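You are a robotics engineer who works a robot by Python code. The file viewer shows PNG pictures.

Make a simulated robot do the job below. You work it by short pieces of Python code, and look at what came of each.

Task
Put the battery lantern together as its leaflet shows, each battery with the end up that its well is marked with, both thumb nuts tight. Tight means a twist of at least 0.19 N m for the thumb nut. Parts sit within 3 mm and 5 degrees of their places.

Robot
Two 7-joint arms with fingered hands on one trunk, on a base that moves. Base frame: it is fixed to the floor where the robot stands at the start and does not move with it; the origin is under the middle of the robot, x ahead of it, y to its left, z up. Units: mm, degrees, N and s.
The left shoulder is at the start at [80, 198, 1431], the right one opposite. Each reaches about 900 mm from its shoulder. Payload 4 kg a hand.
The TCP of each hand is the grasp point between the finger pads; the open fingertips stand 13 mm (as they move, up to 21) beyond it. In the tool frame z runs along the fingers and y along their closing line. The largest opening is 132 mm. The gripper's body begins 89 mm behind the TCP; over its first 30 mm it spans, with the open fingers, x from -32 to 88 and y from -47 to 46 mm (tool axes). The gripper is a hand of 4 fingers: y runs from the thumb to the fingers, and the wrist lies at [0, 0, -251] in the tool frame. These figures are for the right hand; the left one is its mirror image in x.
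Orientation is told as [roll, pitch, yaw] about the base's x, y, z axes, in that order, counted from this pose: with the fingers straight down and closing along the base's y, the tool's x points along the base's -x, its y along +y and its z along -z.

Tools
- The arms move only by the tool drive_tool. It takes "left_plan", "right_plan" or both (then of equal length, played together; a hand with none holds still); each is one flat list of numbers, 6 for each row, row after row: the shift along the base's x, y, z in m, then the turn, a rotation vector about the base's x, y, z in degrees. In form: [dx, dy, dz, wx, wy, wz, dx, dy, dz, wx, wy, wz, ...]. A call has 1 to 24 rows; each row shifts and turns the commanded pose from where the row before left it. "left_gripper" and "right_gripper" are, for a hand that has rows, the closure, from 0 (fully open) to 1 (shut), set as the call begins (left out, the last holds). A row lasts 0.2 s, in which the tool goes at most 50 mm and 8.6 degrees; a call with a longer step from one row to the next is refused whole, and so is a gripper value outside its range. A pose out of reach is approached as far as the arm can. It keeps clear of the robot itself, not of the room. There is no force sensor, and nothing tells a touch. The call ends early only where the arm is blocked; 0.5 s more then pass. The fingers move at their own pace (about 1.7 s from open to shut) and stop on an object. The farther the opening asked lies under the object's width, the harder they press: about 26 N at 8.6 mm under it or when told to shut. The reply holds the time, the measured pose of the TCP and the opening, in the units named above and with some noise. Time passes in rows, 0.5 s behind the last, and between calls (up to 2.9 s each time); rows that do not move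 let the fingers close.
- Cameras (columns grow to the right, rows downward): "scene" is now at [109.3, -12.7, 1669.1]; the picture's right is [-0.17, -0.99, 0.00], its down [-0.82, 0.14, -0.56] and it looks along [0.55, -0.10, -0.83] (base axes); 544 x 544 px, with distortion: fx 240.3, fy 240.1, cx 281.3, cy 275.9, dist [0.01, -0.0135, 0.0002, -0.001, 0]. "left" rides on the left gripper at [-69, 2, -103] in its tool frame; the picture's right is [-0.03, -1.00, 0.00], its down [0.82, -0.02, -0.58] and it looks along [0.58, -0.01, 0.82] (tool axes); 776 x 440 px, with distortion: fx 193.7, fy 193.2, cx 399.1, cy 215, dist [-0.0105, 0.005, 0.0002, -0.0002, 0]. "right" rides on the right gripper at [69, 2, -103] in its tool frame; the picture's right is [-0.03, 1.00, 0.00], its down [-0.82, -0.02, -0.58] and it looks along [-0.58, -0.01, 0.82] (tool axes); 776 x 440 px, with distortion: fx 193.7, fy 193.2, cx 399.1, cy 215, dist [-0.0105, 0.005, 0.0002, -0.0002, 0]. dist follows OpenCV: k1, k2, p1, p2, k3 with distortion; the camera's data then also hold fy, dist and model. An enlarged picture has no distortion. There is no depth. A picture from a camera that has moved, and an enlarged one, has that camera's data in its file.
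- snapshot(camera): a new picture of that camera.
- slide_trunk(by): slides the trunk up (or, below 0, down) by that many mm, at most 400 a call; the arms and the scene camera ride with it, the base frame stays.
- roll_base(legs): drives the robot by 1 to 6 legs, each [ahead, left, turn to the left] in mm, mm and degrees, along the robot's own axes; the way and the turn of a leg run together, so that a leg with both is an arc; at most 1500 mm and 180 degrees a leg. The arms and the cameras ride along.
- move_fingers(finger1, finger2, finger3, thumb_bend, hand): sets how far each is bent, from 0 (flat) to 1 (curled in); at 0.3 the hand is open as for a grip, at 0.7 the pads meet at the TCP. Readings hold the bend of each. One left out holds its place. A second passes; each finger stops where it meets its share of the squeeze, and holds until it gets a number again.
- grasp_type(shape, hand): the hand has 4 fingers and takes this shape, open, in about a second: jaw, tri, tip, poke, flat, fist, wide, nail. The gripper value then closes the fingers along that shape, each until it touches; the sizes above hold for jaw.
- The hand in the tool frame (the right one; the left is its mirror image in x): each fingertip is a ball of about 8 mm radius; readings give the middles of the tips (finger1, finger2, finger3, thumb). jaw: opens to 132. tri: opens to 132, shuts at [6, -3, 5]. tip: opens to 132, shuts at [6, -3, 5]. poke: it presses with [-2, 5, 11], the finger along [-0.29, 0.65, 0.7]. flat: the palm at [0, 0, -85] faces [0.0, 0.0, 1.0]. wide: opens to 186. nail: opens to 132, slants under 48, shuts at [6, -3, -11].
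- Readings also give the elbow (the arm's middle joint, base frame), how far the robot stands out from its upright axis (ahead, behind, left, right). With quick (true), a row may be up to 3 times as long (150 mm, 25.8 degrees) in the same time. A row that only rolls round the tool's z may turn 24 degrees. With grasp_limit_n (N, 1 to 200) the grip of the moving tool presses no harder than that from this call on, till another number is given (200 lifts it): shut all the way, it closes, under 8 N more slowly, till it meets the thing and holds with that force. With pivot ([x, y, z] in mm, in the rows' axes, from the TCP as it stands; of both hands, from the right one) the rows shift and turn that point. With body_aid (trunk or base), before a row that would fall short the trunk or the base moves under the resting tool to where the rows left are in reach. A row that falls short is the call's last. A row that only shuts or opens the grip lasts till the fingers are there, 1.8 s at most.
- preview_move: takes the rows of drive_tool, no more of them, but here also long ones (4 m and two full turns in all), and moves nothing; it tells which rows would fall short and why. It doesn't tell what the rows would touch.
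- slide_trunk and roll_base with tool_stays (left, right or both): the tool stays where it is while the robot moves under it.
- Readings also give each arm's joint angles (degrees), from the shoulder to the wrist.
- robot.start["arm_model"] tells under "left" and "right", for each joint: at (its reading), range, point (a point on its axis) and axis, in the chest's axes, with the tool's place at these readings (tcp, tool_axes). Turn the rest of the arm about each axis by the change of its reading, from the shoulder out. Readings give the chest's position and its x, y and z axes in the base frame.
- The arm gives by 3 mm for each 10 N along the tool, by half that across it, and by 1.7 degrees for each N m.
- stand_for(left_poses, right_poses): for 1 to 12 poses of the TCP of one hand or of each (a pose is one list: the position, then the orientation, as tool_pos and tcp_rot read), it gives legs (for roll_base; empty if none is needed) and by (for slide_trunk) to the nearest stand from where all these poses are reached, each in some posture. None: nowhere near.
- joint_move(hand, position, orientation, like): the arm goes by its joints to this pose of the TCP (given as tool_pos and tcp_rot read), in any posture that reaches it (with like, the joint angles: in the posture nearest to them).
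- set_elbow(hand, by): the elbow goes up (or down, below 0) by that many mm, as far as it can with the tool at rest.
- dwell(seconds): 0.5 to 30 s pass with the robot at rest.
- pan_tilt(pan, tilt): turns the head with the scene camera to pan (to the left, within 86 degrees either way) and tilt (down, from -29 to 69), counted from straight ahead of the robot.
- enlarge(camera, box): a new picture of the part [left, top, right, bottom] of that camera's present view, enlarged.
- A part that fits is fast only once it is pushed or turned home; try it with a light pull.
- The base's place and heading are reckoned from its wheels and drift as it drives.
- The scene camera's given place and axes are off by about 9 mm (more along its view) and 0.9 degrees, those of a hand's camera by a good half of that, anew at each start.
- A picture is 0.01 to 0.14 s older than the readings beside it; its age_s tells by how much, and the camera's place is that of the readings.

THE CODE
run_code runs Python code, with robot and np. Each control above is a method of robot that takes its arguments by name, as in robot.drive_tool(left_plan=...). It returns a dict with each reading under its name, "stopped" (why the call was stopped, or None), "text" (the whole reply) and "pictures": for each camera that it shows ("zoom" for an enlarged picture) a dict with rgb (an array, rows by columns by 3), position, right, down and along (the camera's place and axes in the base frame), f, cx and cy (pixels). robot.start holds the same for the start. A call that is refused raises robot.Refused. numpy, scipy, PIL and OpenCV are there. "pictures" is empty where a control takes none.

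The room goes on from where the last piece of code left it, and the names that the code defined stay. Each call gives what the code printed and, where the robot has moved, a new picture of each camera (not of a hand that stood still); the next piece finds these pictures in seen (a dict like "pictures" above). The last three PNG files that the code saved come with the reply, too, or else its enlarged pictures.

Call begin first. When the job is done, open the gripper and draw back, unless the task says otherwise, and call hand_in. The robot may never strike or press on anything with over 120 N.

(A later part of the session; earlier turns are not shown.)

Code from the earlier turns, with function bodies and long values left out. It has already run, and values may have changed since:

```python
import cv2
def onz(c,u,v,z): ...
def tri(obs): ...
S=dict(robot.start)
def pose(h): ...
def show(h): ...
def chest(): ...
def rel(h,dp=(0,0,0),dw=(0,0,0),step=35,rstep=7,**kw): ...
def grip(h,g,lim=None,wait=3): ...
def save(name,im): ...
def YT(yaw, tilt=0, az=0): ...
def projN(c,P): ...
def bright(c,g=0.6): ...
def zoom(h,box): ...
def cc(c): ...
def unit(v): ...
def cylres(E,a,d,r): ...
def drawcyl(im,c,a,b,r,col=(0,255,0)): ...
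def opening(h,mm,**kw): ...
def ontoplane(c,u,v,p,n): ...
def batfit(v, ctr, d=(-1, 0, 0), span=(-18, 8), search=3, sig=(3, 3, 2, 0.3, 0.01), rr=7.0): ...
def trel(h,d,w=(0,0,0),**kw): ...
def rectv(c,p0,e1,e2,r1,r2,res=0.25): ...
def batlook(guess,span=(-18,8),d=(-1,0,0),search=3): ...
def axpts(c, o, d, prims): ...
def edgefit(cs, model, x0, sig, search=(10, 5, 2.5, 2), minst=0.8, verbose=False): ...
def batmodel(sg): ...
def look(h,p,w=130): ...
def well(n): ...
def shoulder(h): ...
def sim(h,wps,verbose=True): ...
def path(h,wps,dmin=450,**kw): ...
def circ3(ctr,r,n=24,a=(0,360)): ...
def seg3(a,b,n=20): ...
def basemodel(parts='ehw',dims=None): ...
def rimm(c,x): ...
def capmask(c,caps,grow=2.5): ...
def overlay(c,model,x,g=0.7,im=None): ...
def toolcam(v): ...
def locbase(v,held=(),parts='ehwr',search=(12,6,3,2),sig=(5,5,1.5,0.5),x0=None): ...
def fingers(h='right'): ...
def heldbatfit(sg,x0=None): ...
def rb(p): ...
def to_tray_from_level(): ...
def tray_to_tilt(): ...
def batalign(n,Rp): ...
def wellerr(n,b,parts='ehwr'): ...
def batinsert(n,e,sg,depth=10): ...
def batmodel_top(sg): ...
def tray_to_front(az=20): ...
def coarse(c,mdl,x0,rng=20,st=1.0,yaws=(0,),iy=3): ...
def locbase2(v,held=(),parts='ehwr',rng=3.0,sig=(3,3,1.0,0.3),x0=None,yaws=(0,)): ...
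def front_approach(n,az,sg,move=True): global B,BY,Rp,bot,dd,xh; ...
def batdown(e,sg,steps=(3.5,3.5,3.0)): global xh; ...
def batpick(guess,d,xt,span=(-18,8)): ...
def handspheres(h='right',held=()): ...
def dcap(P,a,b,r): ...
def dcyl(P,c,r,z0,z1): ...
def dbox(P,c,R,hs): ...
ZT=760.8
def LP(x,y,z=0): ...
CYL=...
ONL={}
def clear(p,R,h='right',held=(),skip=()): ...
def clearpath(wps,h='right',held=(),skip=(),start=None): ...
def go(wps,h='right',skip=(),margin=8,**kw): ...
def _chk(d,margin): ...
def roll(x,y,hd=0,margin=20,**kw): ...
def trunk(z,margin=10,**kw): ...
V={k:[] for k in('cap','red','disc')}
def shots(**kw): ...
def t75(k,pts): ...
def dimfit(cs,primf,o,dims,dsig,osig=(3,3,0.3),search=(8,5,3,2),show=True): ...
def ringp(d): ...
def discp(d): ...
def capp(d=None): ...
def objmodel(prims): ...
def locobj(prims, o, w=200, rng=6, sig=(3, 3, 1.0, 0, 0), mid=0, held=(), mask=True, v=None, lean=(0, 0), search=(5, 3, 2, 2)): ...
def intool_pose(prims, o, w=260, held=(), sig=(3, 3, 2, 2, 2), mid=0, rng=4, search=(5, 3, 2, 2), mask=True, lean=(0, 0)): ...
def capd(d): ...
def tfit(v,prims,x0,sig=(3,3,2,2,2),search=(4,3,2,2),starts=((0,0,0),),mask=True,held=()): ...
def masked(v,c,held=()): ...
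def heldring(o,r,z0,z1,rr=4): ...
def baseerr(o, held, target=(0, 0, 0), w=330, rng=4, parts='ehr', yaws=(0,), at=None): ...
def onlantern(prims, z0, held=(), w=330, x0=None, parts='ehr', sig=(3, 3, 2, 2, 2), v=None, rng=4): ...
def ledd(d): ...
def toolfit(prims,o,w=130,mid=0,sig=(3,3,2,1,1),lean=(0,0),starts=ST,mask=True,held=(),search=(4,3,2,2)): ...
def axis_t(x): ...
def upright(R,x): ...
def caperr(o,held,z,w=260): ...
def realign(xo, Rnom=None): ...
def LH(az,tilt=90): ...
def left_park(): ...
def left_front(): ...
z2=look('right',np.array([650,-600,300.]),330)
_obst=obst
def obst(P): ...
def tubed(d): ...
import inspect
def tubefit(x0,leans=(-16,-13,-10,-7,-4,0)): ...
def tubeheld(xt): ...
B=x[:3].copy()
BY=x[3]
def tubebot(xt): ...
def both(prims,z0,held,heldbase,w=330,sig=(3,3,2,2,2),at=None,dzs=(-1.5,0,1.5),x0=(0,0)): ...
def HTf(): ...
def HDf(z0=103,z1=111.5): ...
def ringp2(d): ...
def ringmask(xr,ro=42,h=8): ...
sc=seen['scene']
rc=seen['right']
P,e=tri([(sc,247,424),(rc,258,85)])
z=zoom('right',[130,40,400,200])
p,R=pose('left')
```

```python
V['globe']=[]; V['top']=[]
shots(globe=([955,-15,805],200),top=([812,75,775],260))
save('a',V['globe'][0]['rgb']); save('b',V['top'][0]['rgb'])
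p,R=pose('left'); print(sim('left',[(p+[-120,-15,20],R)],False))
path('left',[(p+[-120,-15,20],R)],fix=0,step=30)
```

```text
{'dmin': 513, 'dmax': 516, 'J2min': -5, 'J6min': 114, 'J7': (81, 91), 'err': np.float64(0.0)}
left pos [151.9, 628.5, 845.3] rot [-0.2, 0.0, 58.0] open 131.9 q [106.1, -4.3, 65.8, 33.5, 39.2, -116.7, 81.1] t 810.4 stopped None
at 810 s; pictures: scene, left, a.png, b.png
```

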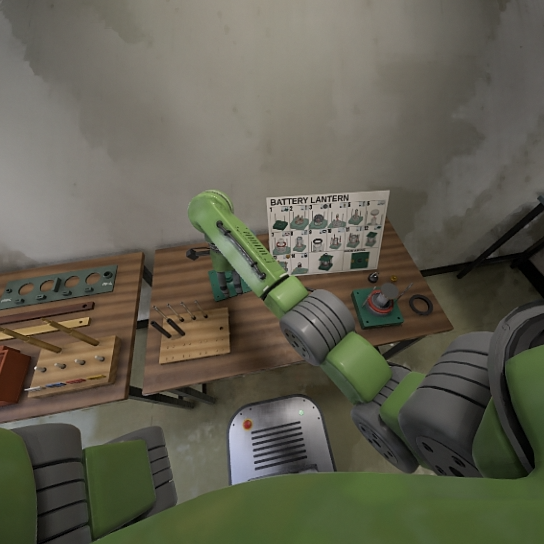

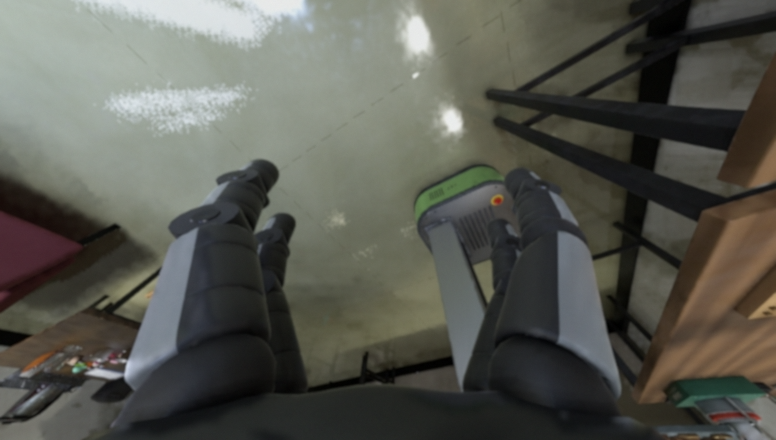

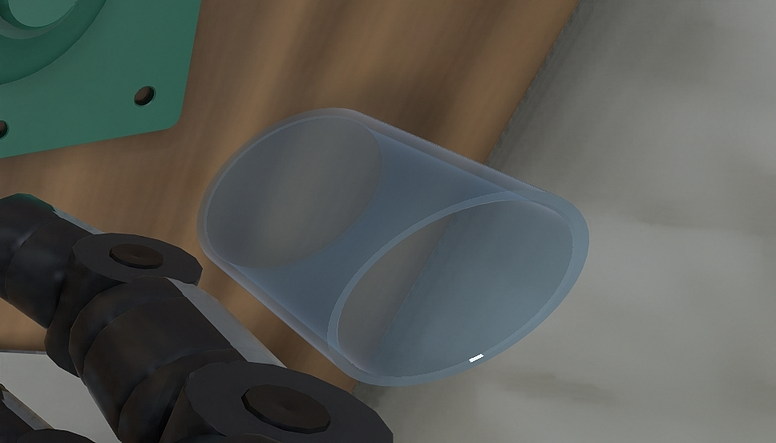

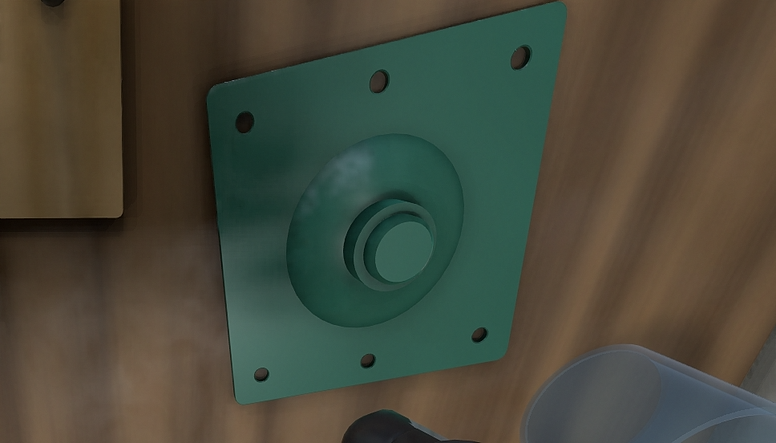

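```python
sc0=seen['scene']
roll(340,-10)
shots(globe=([955,-15,805],220),top=([812,75,775],260))
save('a',V['globe'][1]['rgb']); save('b',V['top'][1]['rgb']); show('right')
```

```text
robot [340.8, -13.2, -0.3] [345.1, -9.4, 1324.1] None
right pos [842.6, 39.3, 959.9] rot [-0.2, 0.3, -90.6] open 88.1 q [-30.5, 4.4, 79.9, 19.5, 47.7, -130.5, 78.2] t 812.5 stopped None
at 812 s; pictures: scene, right, left, a.png, b.png
```

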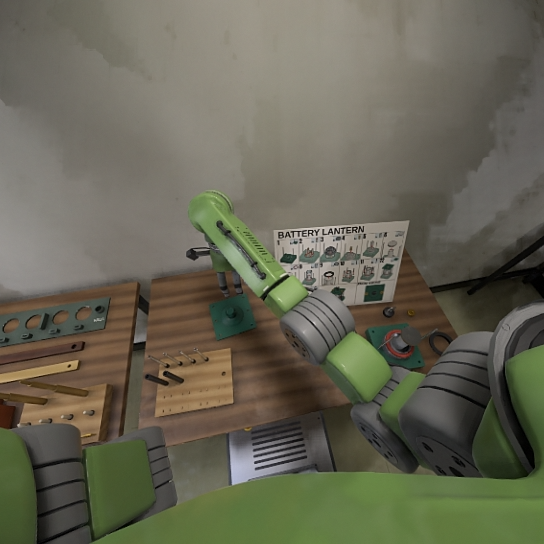

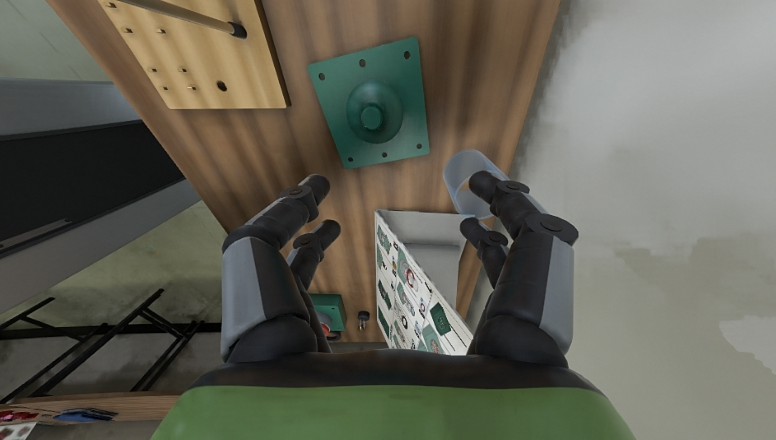

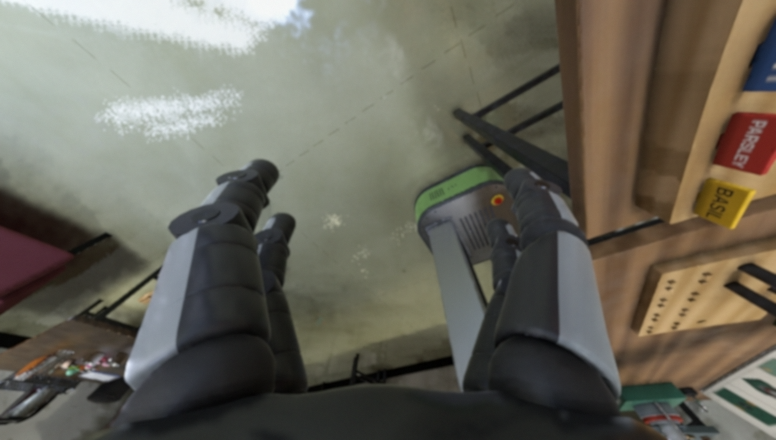

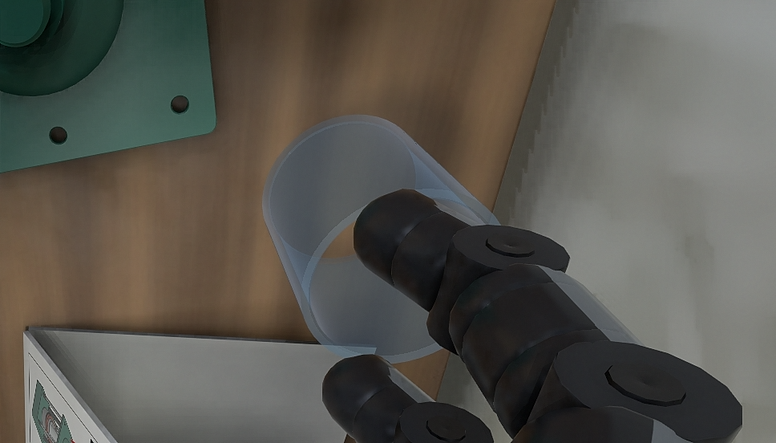

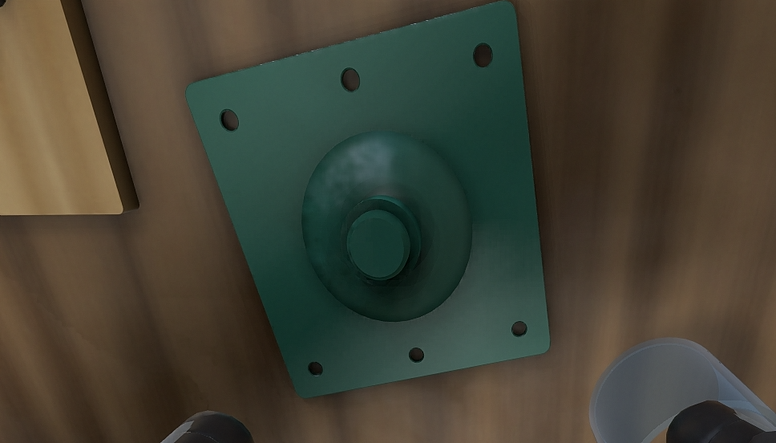

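```python
g0,g1=V['globe']
o=onz(g0,295,187,ZT); print(o)
def globep(d):
    ro,ri,h=d
    return [('c',h,ro,-180,180,80),('c',h,ri,-180,180,80),('c',0,ro,-80,80,40),('s',4,h-4,ro,30)]
best=[]
c=masked(g0,toolcam(g0))
for h in range(76,100,2):
    mdl=objmodel(globep([36.5,33.5,h])); x=coarse(c,mdl,np.r_[o,0,0],6,1.0); x,q=edgefit([c],mdl,x,(3,3,0.3,0,0),search=(6,4,3,2)); best.append((q,h,x)); print(h,x,round(q,2))
q,h,x=max(best,key=lambda t:t[0])
oG,dG,ims=dimfit([c],globep,x[:3],[36.5,33.5,h],[1,1,2]); save('a',ims[0])
rc=seen['right']
print('leaflet foot',onz(rc,376,210,ZT),onz(g1,25,328,ZT),onz(g1,375,348,ZT+2),'table back',onz(g1,552,5,ZT),onz(g1,435,400,ZT))
```

```text
[948.36 -16.04 760.8 ]
76 [946.32 -15.97 762.42   0.     0.  ] 0.26
78 [955.16 -23.26 760.99   0.     0.  ] 0.42
80 [953.28 -18.51 761.29   0.     0.  ] 0.38
82 [950.63 -18.63 761.95   0.     0.  ] 0.43
84 [947.18 -16.82 763.41   0.     0.  ] 0.5
86 [947.49 -16.98 761.18   0.     0.  ] 0.43
88 [943.81 -14.92 763.19   0.     0.  ] 0.73
90 [943.48 -14.76 761.52   0.     0.  ] 0.75
92 [943.21 -14.62 759.77   0.     0.  ] 0.75
94 [943.71 -14.88 759.81   0.     0.  ] 0.45
96 [948.5  -16.82 761.49   0.     0.  ] 0.43
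98 [948.37 -16.75 761.61   0.     0.  ] 0.45
o [948.97 -17.74 761.56] dims [37.35 33.67 84.14] q 0.73
leaflet foot [794.72 -90.6  760.8 ] [793.1  -89.71 760.8 ] [ 981.47 -107.64  762.8 ] table back [1021.6    58.32  760.8 ] [1023.71 -147.06  760.8 ]
at 812 s; pictures: a.png
```

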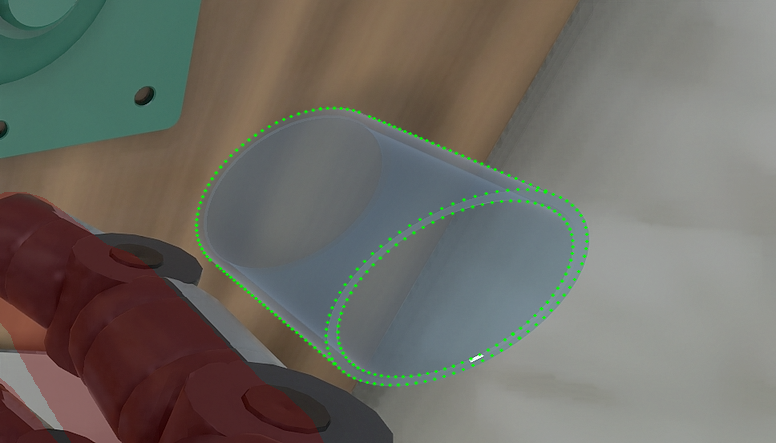

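```python
z=zoom('scene',[424,240,544,360]); save('a',bright(z['rgb'])); zs=z
z2=zoom('scene',[250,200,330,280]); save('b',z2['rgb'])
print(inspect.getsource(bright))
```

```text
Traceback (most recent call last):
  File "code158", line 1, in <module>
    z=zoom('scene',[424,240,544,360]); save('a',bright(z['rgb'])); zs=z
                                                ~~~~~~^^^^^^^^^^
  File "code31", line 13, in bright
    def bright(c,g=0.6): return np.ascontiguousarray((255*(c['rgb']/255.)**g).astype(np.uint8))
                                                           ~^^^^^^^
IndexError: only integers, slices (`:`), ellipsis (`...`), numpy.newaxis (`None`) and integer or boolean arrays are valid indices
at 812 s; pictures: 1154_zoom.png
```

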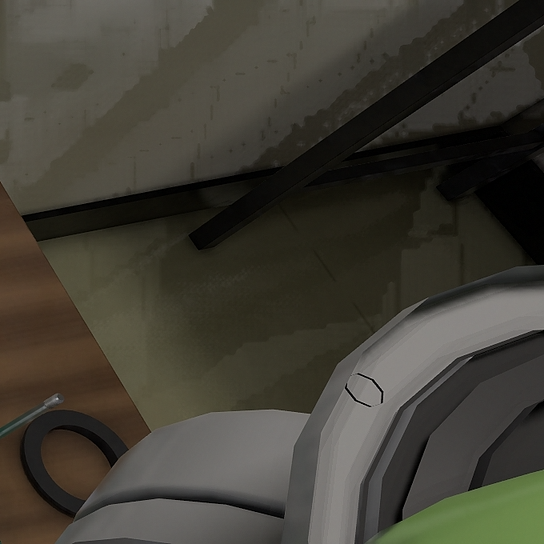

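```python
OFF=np.array([0,0,0.]); CYL['globe']=([949,-17],38,848)
print(onz(z,45,240,0))
w1=look('right',[1058,20,900],420)
go([([905,0,950],YT(-90))])
w2=look('right',[1058,20,900],420)
def sweep(c1,c2,xs):
    Y,Z=np.meshgrid(np.linspace(0,110,110),np.linspace(840,960,120)); out=[]
    for X in xs:
        P=np.stack([np.full(Y.size,X),Y.ravel(),Z.ravel()],1); I=[]
        for c in (c1,c2):
            uv=projN(c,P).astype(np.float32); g=cv2.cvtColor(np.ascontiguousarray(c['rgb']),cv2.COLOR_RGB2GRAY).astype(np.float32)
            im=cv2.remap(g,uv[:,0].reshape(Y.shape),uv[:,1].reshape(Y.shape),cv2.INTER_LINEAR,borderValue=np.nan)
            im=cv2.GaussianBlur(im,(0,0),1.2)-cv2.GaussianBlur(im,(0,0),5); I.append(im)
        m=np.isfinite(I[0])&np.isfinite(I[1]); out.append((X,round(float(np.corrcoef(I[0][m],I[1][m])[0,1]),2) if m.sum()>100 else None,int(m.sum())))
    return out
print(sweep(w1,w2,range(1020,1100,4)))
save('a',w1['rgb']); save('b',w2['rgb'])
shots(globe=([949,-17,805],200))
```

```text
[ 1064.75 -1279.35     0.  ]
clear [(66.0, 'leaflet'), (87.0, 'wall'), (87.7, 'globe'), (126.3, 'top')]
right pos [905.0, -0.4, 950.1] rot [0.1, 0.0, -90.2] open 88.1 q [-23.6, 16.7, 66.8, 17.6, 44.5, -125.9, 67.8] t 813.9 stopped None
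[(1020, 0.4, 8190), (1024, 0.48, 8178), (1028, 0.58, 8168), (1032, 0.67, 8114), (1036, 0.74, 8011), (1040, 0.8, 7896), (1044, 0.85, 7772), (1048, 0.86, 7636), (1052, 0.85, 7489), (1056, 0.8, 7333), (1060, 0.74, 7184), (1064, 0.68, 7008), (1068, 0.65, 6817), (1072, 0.6, 6615), (1076, 0.54, 6404), (1080, 0.48, 6182), (1084, 0.4, 5948), (1088, 0.41, 5704), (1092, 0.41, 5470), (1096, 0.36, 5247)]
at 814 s; pictures: scene, right, a.png, b.png
```

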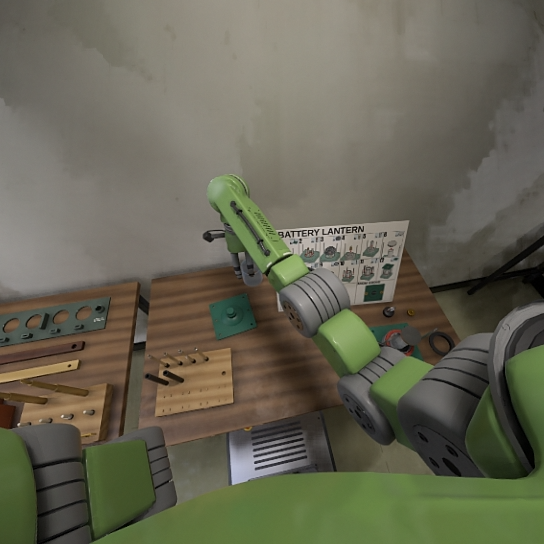

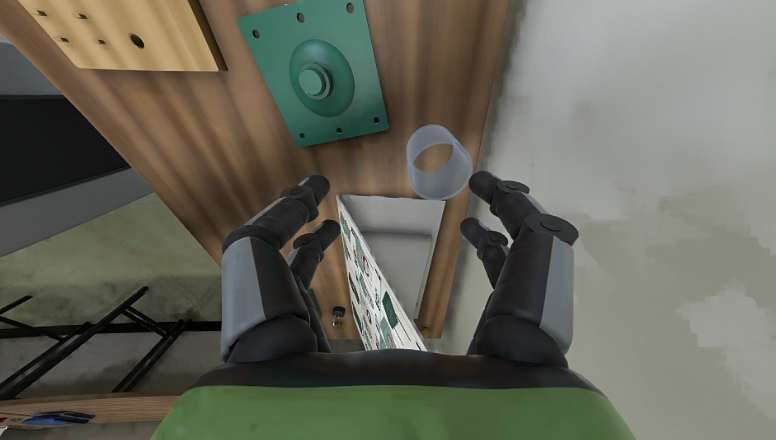

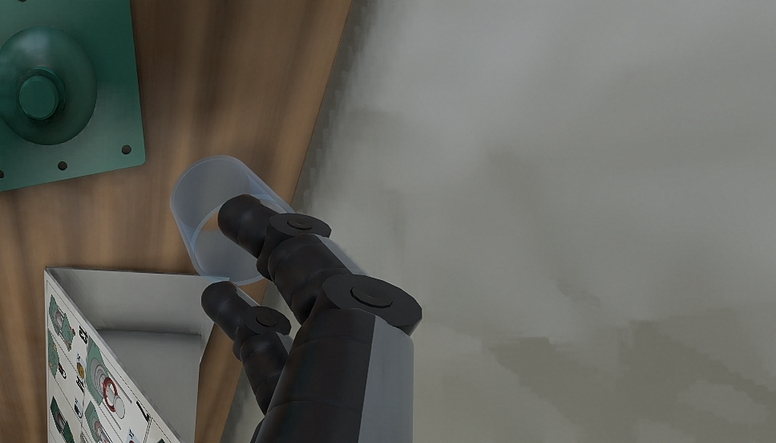

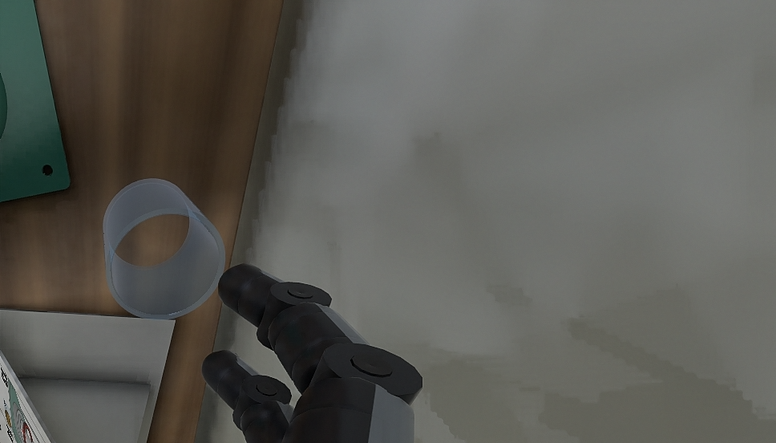

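```python
def obst(P):
    o=_obst(P); o['wall']=1046+OFF[0]-P[:,0]; return o
Rg=YT(-95)
go([([949,-17,890],Rg)],fix=1)
shots(globe=([949,-17,820],200))
cs=[masked(v,toolcam(v)) for v in V['globe'][2:]]
mdl=objmodel(globep([37,33.6,85])); x=coarse(cs[1],mdl,np.r_[949,-17,ZT,0,0],6,0.5)
oG,dG,ims=dimfit(cs,globep,x[:3],[37,33.6,85],[1,1,3],osig=(3,3,0.5)); save('a',ims[0]); save('b',ims[1])
```

```text
clear [(29.8, 'wall'), (31.9, 'globe'), (44.3, 'leaflet'), (68.9, 'top')]
right pos [948.4, -16.6, 889.1] rot [0.0, 0.3, -95.2] open 88.1 q [-20.1, 29.4, 45.8, 16.2, 36.6, -111.3, 61.2] t 816.1 stopped None
o [950.61 -17.25 760.95] dims [37.34 33.67 84.21] q 0.78
at 816 s; pictures: scene, right, a.png, b.png
```

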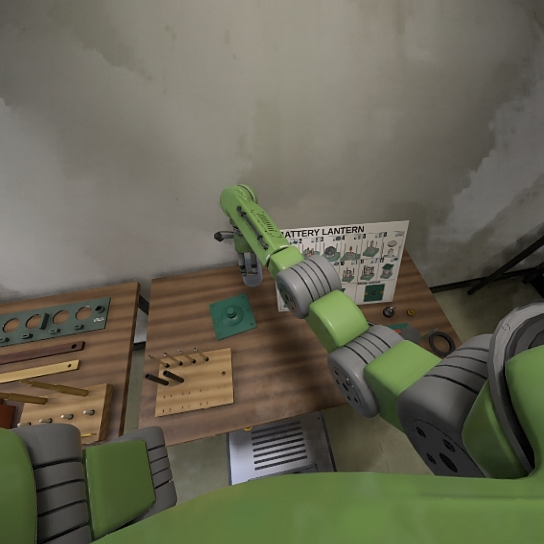

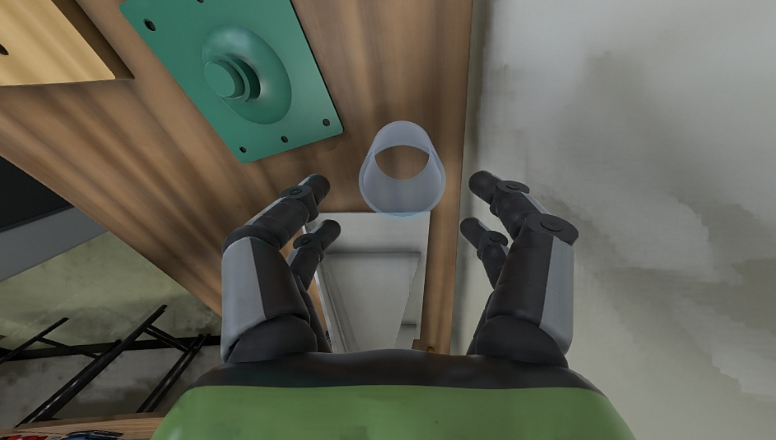

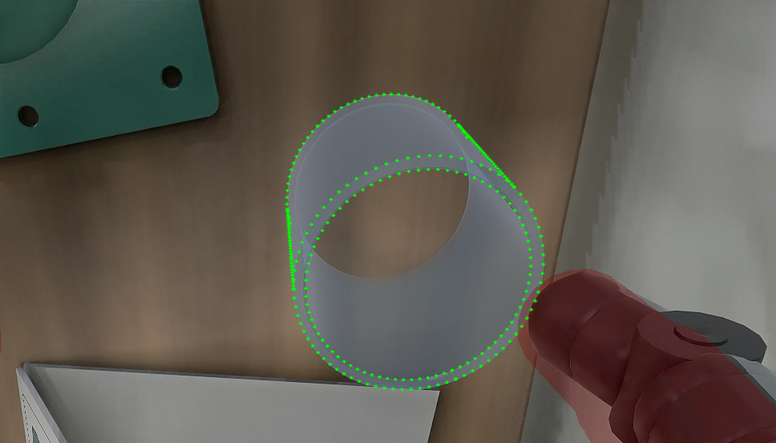

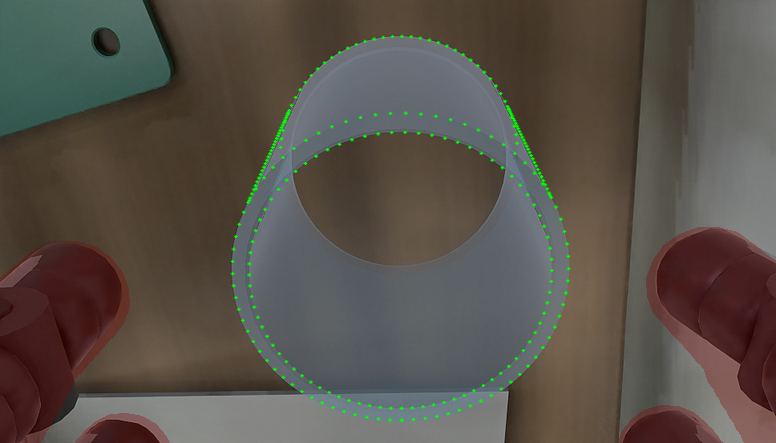

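```python
GLOBEP=globep(dG)
x,q,im=locobj(GLOBEP,oG,w=200,mid=60,rng=3)
go([([x[0],x[1],860],Rg),([x[0],x[1],828],Rg)],skip=['globe'],step=12,fix=1)
opening('right',76,lim=8)
x,q,im=locobj(GLOBEP,oG,w=210,mid=60,rng=3); save('a',im)
```

```text
obj [950.22 -16.94 761.17   0.     0.  ] q 0.78 in tool [ -0.85   1.84 127.93]
clear [(15.9, 'top'), (28.5, 'wall'), (32.6, 'leaflet'), (52.9, 'table')]
right pos [948.9, -16.4, 827.2] rot [-0.1, -0.2, -95.3] open 88.1 q [-20.4, 34.3, 32.9, 16.0, 30.8, -100.2, 56.2] t 819.4 stopped None
open 75.8 tips [[17.6, 46.4, 6.4], [-17.7, 46.2, 4.7], [-17.2, -45.5, 5.1], [17.7, -46.7, 6.5]] [0.47, 0.47, 0.47, 0.47]
obj [949.56 -15.79 759.91   0.     0.  ] q 0.54 in tool [ 0.46  0.25 67.69]
at 821 s; pictures: scene, right, a.png
```

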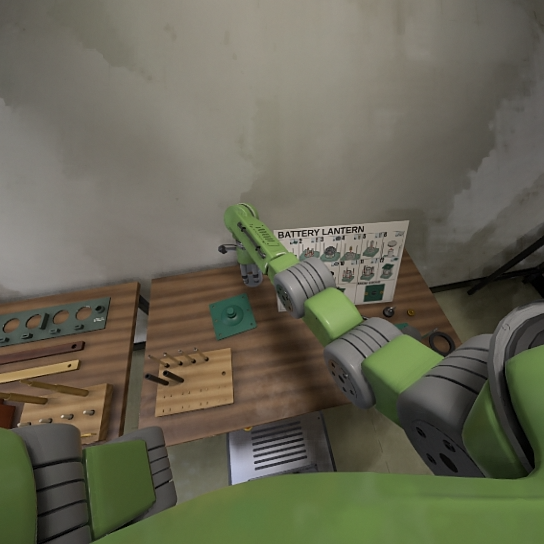

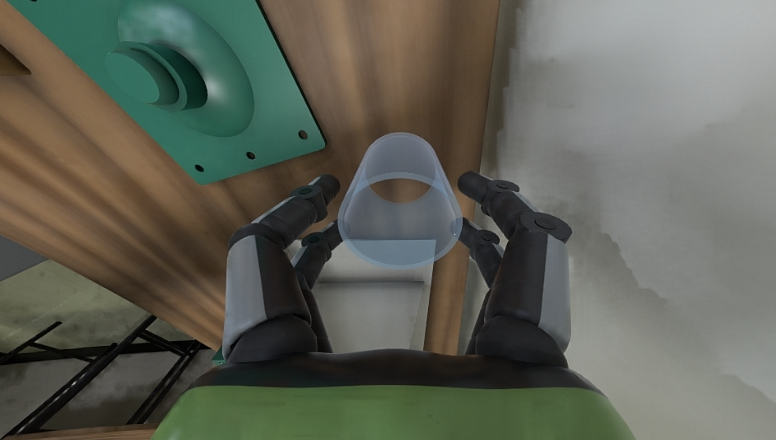

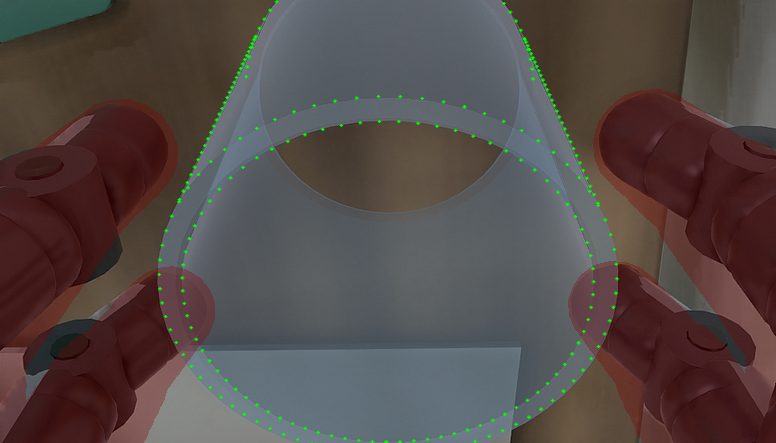

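```python
grip('right',0.64,lim=8)
rel('right',[0,0,20],step=6)
del CYL['globe']
GLOBEH=[('c',84.2,37.34,-180,180,90),('c',84.2,33.67,-180,180,90),('c',0,37.34,-70,70,50),('c',0,33.67,135,225,30),('s',4,50,37.34,20)]
def globefit(x0,starts=((0,0,0),(0,0,-1.5),(0,0,1.5))): return toolfit(GLOBEH,x0,w=265,mid=55,sig=(3,3,2,2,2),starts=starts,lean=x0[3:5] if len(x0)>3 else (0,0))
xg,q,im=globefit([0.3,0,67.5]); save('a',im); print(S['right_fingertips'])
```

```text
open 60.1 tips [[17.5, 37.6, 5.0], [-18.6, 39.2, 5.4], [-18.4, -37.6, 4.7], [18.9, -38.0, 5.4]] [0.52, 0.51, 0.52, 0.52]
in tool [ 0.92  0.12 66.46 -0.39 -0.2 ] q 0.59
[[17.5, 37.6, 5.0], [-18.6, 39.2, 5.4], [-18.4, -37.6, 4.7], [18.9, -38.0, 5.4]]
at 825 s; pictures: scene, right, a.png
```

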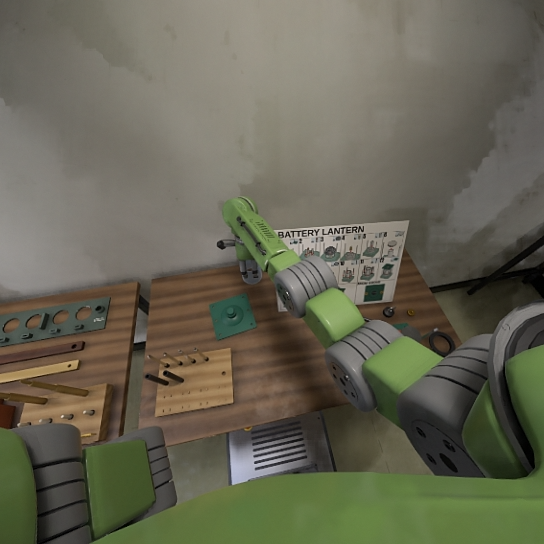

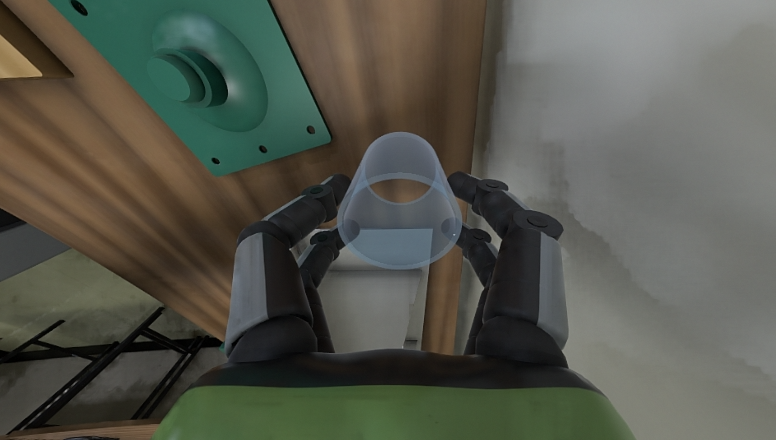

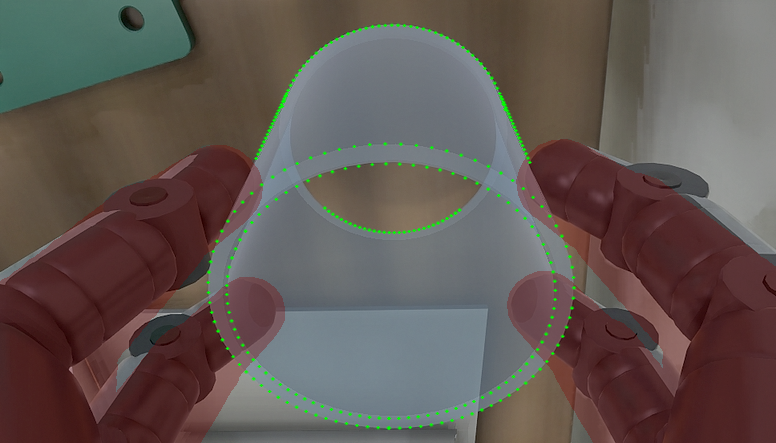

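```python
HELD=heldring(xg[:2],37.5,xg[2]-84,xg[2])+heldring(xg[:2],37.5,xg[2]-60,xg[2]-25)
p,R=pose('right')
go([(p+[-5,5,50],Rg),([880,20,960],Rg),([850,20,990],Rg)],skip=['table','top'],step=20)
shots(top=([812,75,775],260))
roll(180,-10)
roll(50,-130)
xg,q,im=globefit(xg)
```

```text
clear [(31.5, 'wall'), (39.3, 'leaflet'), (54.7, 'stand'), (178.4, 'p1')]
right pos [851.8, 18.1, 988.8] rot [0.2, 0.0, -95.3] open 60.1 q [-28.2, 4.8, 85.9, 15.7, 50.2, -134.9, 83.3] t 829.3 stopped None
robot [180.7, -17.1, -0.3] [180.3, -12.3, 1318.4] None
robot [47.1, -131.0, -0.4] [46.7, -126.8, 1318.8] None
in tool [ 0.7   0.06 66.58 -0.17 -0.1 ] q 0.54
at 834 s; pictures: scene, right, left, 1184_zoom.png, 1187_zoom.png
```

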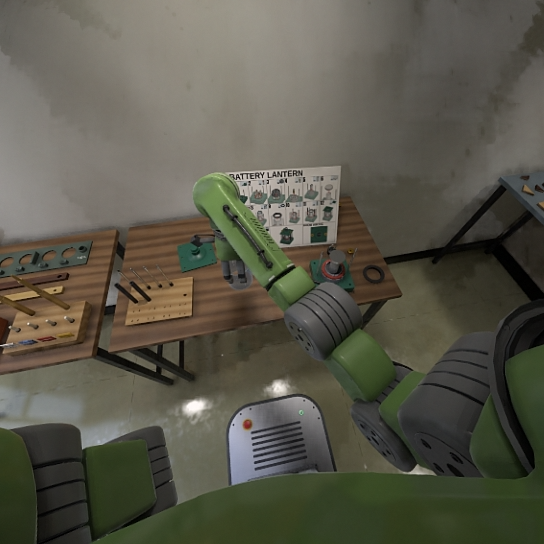

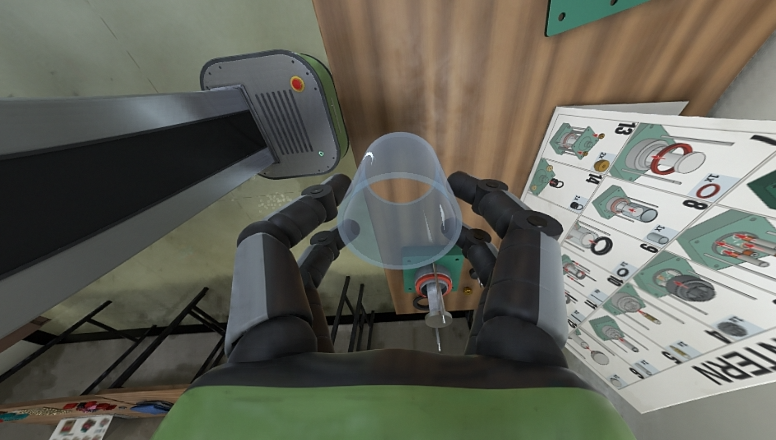

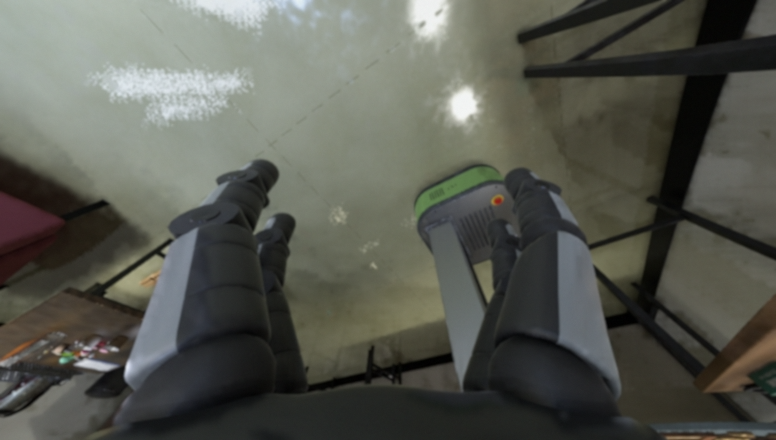

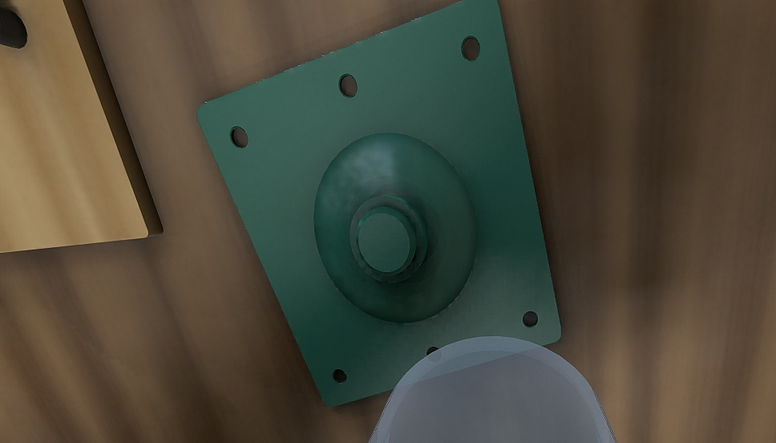

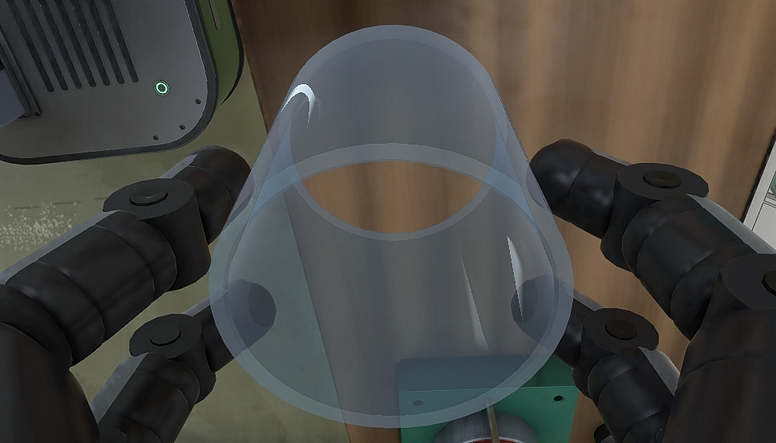

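```python
Rg=YT(BY-115)
go([([625,-260,1035],YT(-108)),(LP(0,0,240),Rg)],step=25)
def globemask(xg): return [('cyl',xg[:3],xg[:3]+84.2*axis_t(xg),37.5)]
v=look('right',B+[0,0,30],330); x,q,c,mdl=locbase2(v,HDf(),parts='ehr',rng=14,yaws=(-1.5,0,1.5),sig=(3,3,1.5,0.5)); print(x,q); save('b',overlay(c,mdl,x))
```

```text
clear [(31.0, 'rod+1'), (38.2, 'rod-1'), (61.2, 'disc'), (77.8, 'tube')]
right pos [595.9, -432.0, 1036.2] rot [0.0, -0.2, -118.9] open 60.1 q [12.2, 8.1, 89.8, 13.7, 57.9, -145.4, 74.3] t 838.3 stopped None
[ 594.63 -430.6   794.2    -3.49] 0.7765151515151515
at 838 s; pictures: scene, right, b.png
```

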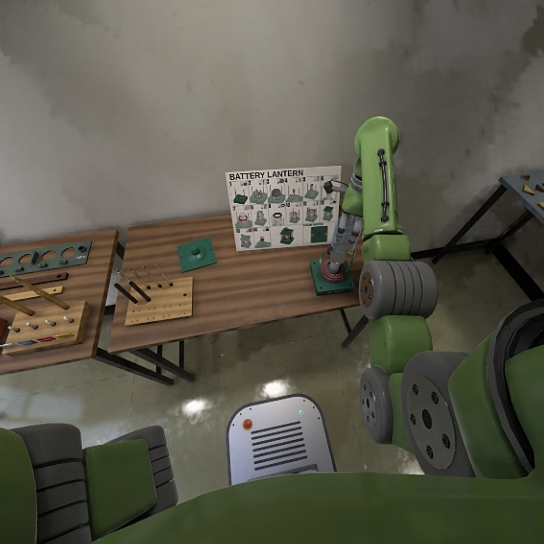

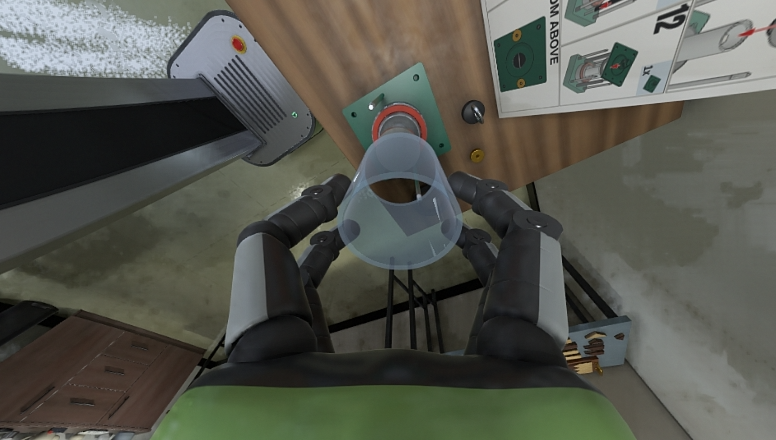

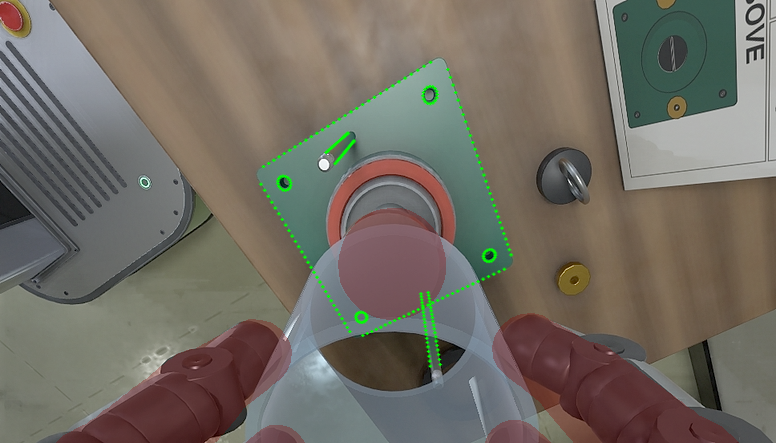

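```python
B[:2]=x[:2]; BY=x[3]
p,R=v['tool']; e=LP(0,0,120)-(p+R@xg[:3]); rel('right',e,step=15)
xg,q,im=globefit(xg)
e,x,im=baseerr(xg[:3],HDf(),target=(0,0,120),w=330); save('a',im)
if np.linalg.norm(e[:2])<3:
    rel('right',[e[0],e[1],0]); rel('right',[0,0,e[2]-76],step=12)
    xg,q,im=globefit(xg); save('b',im)
    e,x,im=baseerr(xg[:3],HDf()+HTf(),target=(0,0,44),w=300); save('c',im)
```

```text
in tool [ 0.46  0.02 66.37  0.08  0.  ] q 0.58
base [ 595.   -431.29  795.21   -3.55] q 0.73 err [2.33 0.72 0.08]
in tool [ 0.39  0.   67.21  0.04 -0.03] q 0.53
base [ 595.79 -430.48  795.12   -3.44] q 0.48 err [-0.29 -0.02 -0.27]
at 842 s; pictures: scene, right, a.png, b.png, c.png
```

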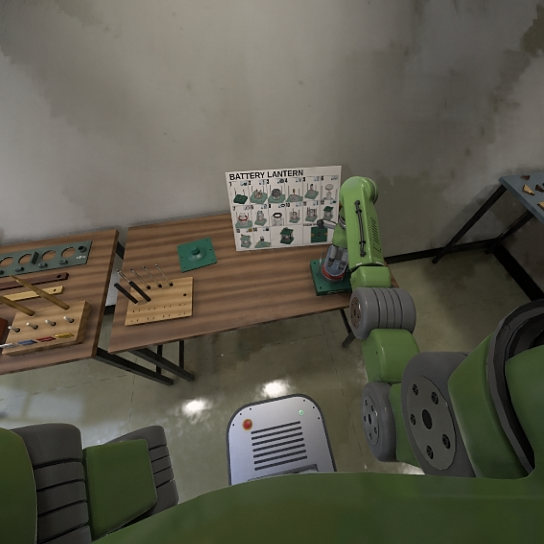

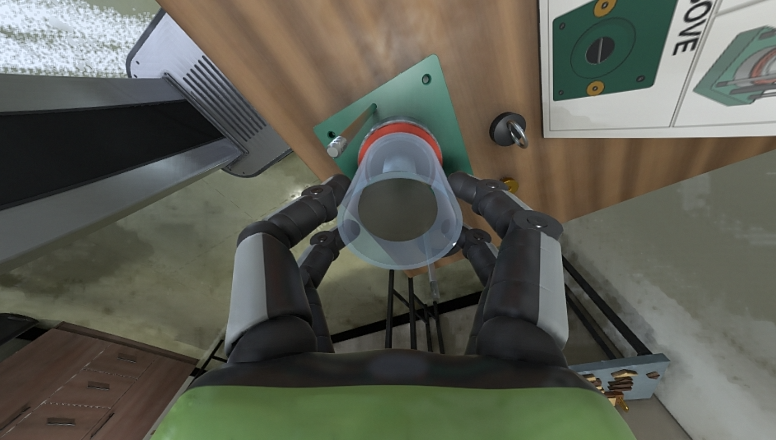

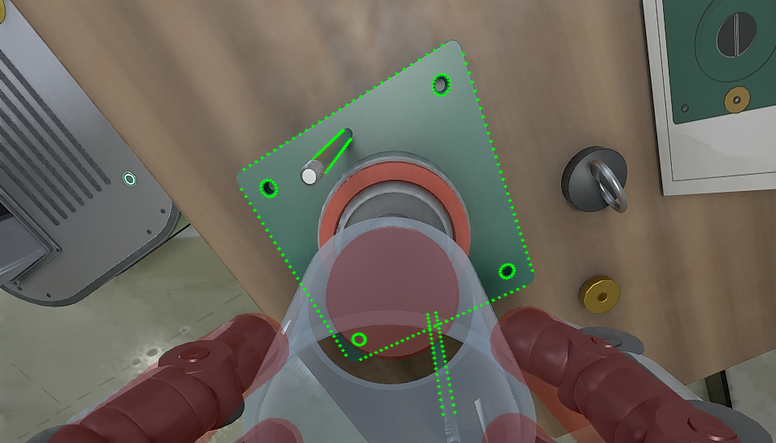

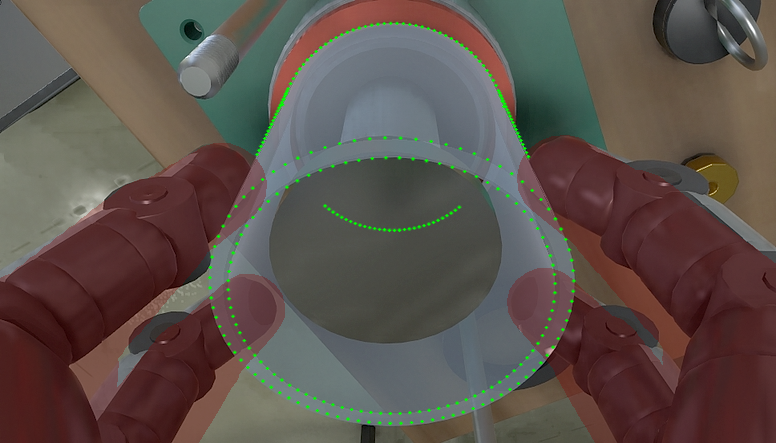

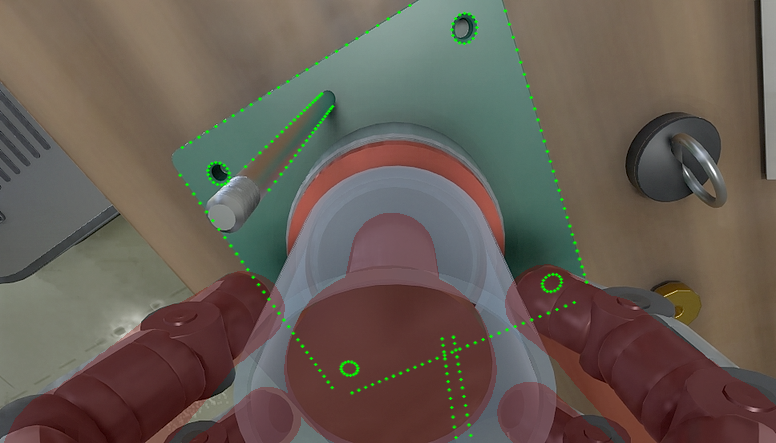

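```python
B[:2]=x[:2]
for dz in(-7,-3,-1.5):
    rel('right',[0,0,dz],step=2.5)
    xg2,q,im=globefit(xg,starts=((0,0,0),)); save('b',im)
    e,x,im=baseerr(xg2[:3],HDf()+HTf(),target=(0,0,34),w=300)
    if abs(xg2[2]-xg[2])>0.8 or np.abs(xg2[3:]-xg[3:]).max()>0.7: break
```

```text
in tool [ 0.43  0.   67.21  0.02 -0.02] q 0.50
base [ 596.77 -430.38  795.3    -3.44] q 0.46 err [-0.37 -0.95 -3.48]
in tool [ 0.51 -0.   67.25 -0.2  -0.05] q 0.51
base [ 596.12 -431.87  795.4    -3.53] q 0.44 err [-0.22 -0.71 -0.76]
in tool [ 0.69  0.01 67.14 -0.23 -0.02] q 0.50
base [ 596.14 -431.88  795.31   -3.52] q 0.45 err [-0.19 -0.87 -0.75]
at 844 s; pictures: scene, right, b.png
```

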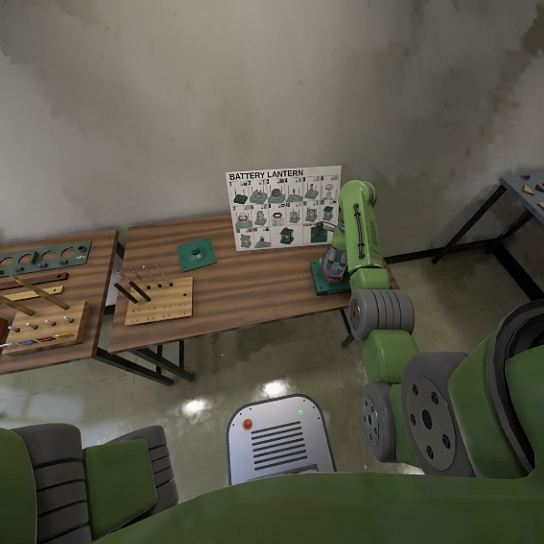

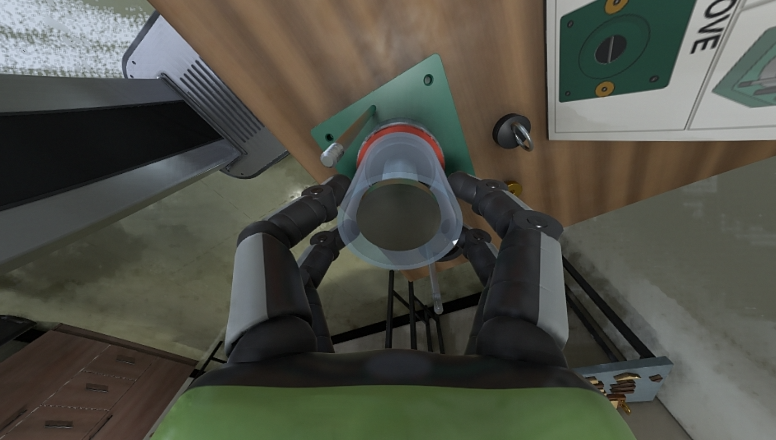

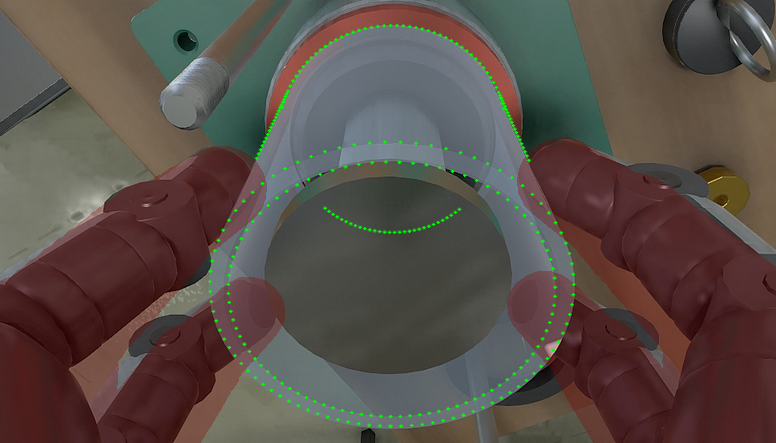

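```python
rel('right',[0,0,1.2])
opening('right',84)
HELD=[]; ONL['globe']=(0,0,37.5,119)
rel('right',[0,0,50],step=12)
r_,xb,x,v,im=both(GLOBEH[:3]+GLOBEH[4:],34.5,[],HDf(),sig=(3,3,3,2,2),at=B+[0,0,70],w=380); save('a',im)
Rb=YT(BY-110)
p,R=pose('right')
go([(p*[1,1,0]+[0,0,990],R),([580,-600,985],Rb),([575,-603,850],Rb)],skip=['globe'])
V['black']=[]; shots(black=([575,-603,765],220)); save('b',V['black'][0]['rgb'])
```

```text
open 81.5 tips [[17.2, 48.7, 5.4], [-17.6, 49.9, 5.2], [-17.7, -50.3, 5.0], [17.4, -50.7, 5.3]] [0.45, 0.45, 0.45, 0.46]
base [ 596.16 -429.48  795.77   -3.44] q 0.67 | part on base [ 0.21  0.89 35.39] lean [0.09 0.  ] q 0.74
clear [(28.3, 'rod-1'), (32.1, 'rod+1'), (39.7, 'disc'), (59.5, 'tube')]
right pos [574.0, -603.9, 850.4] rot [0.0, 0.0, -113.4] open 81.5 q [31.2, 18.3, 48.0, 25.4, 36.5, -112.0, 28.2] t 853.9 stopped None
at 854 s; pictures: scene, right, a.png, b.png
```

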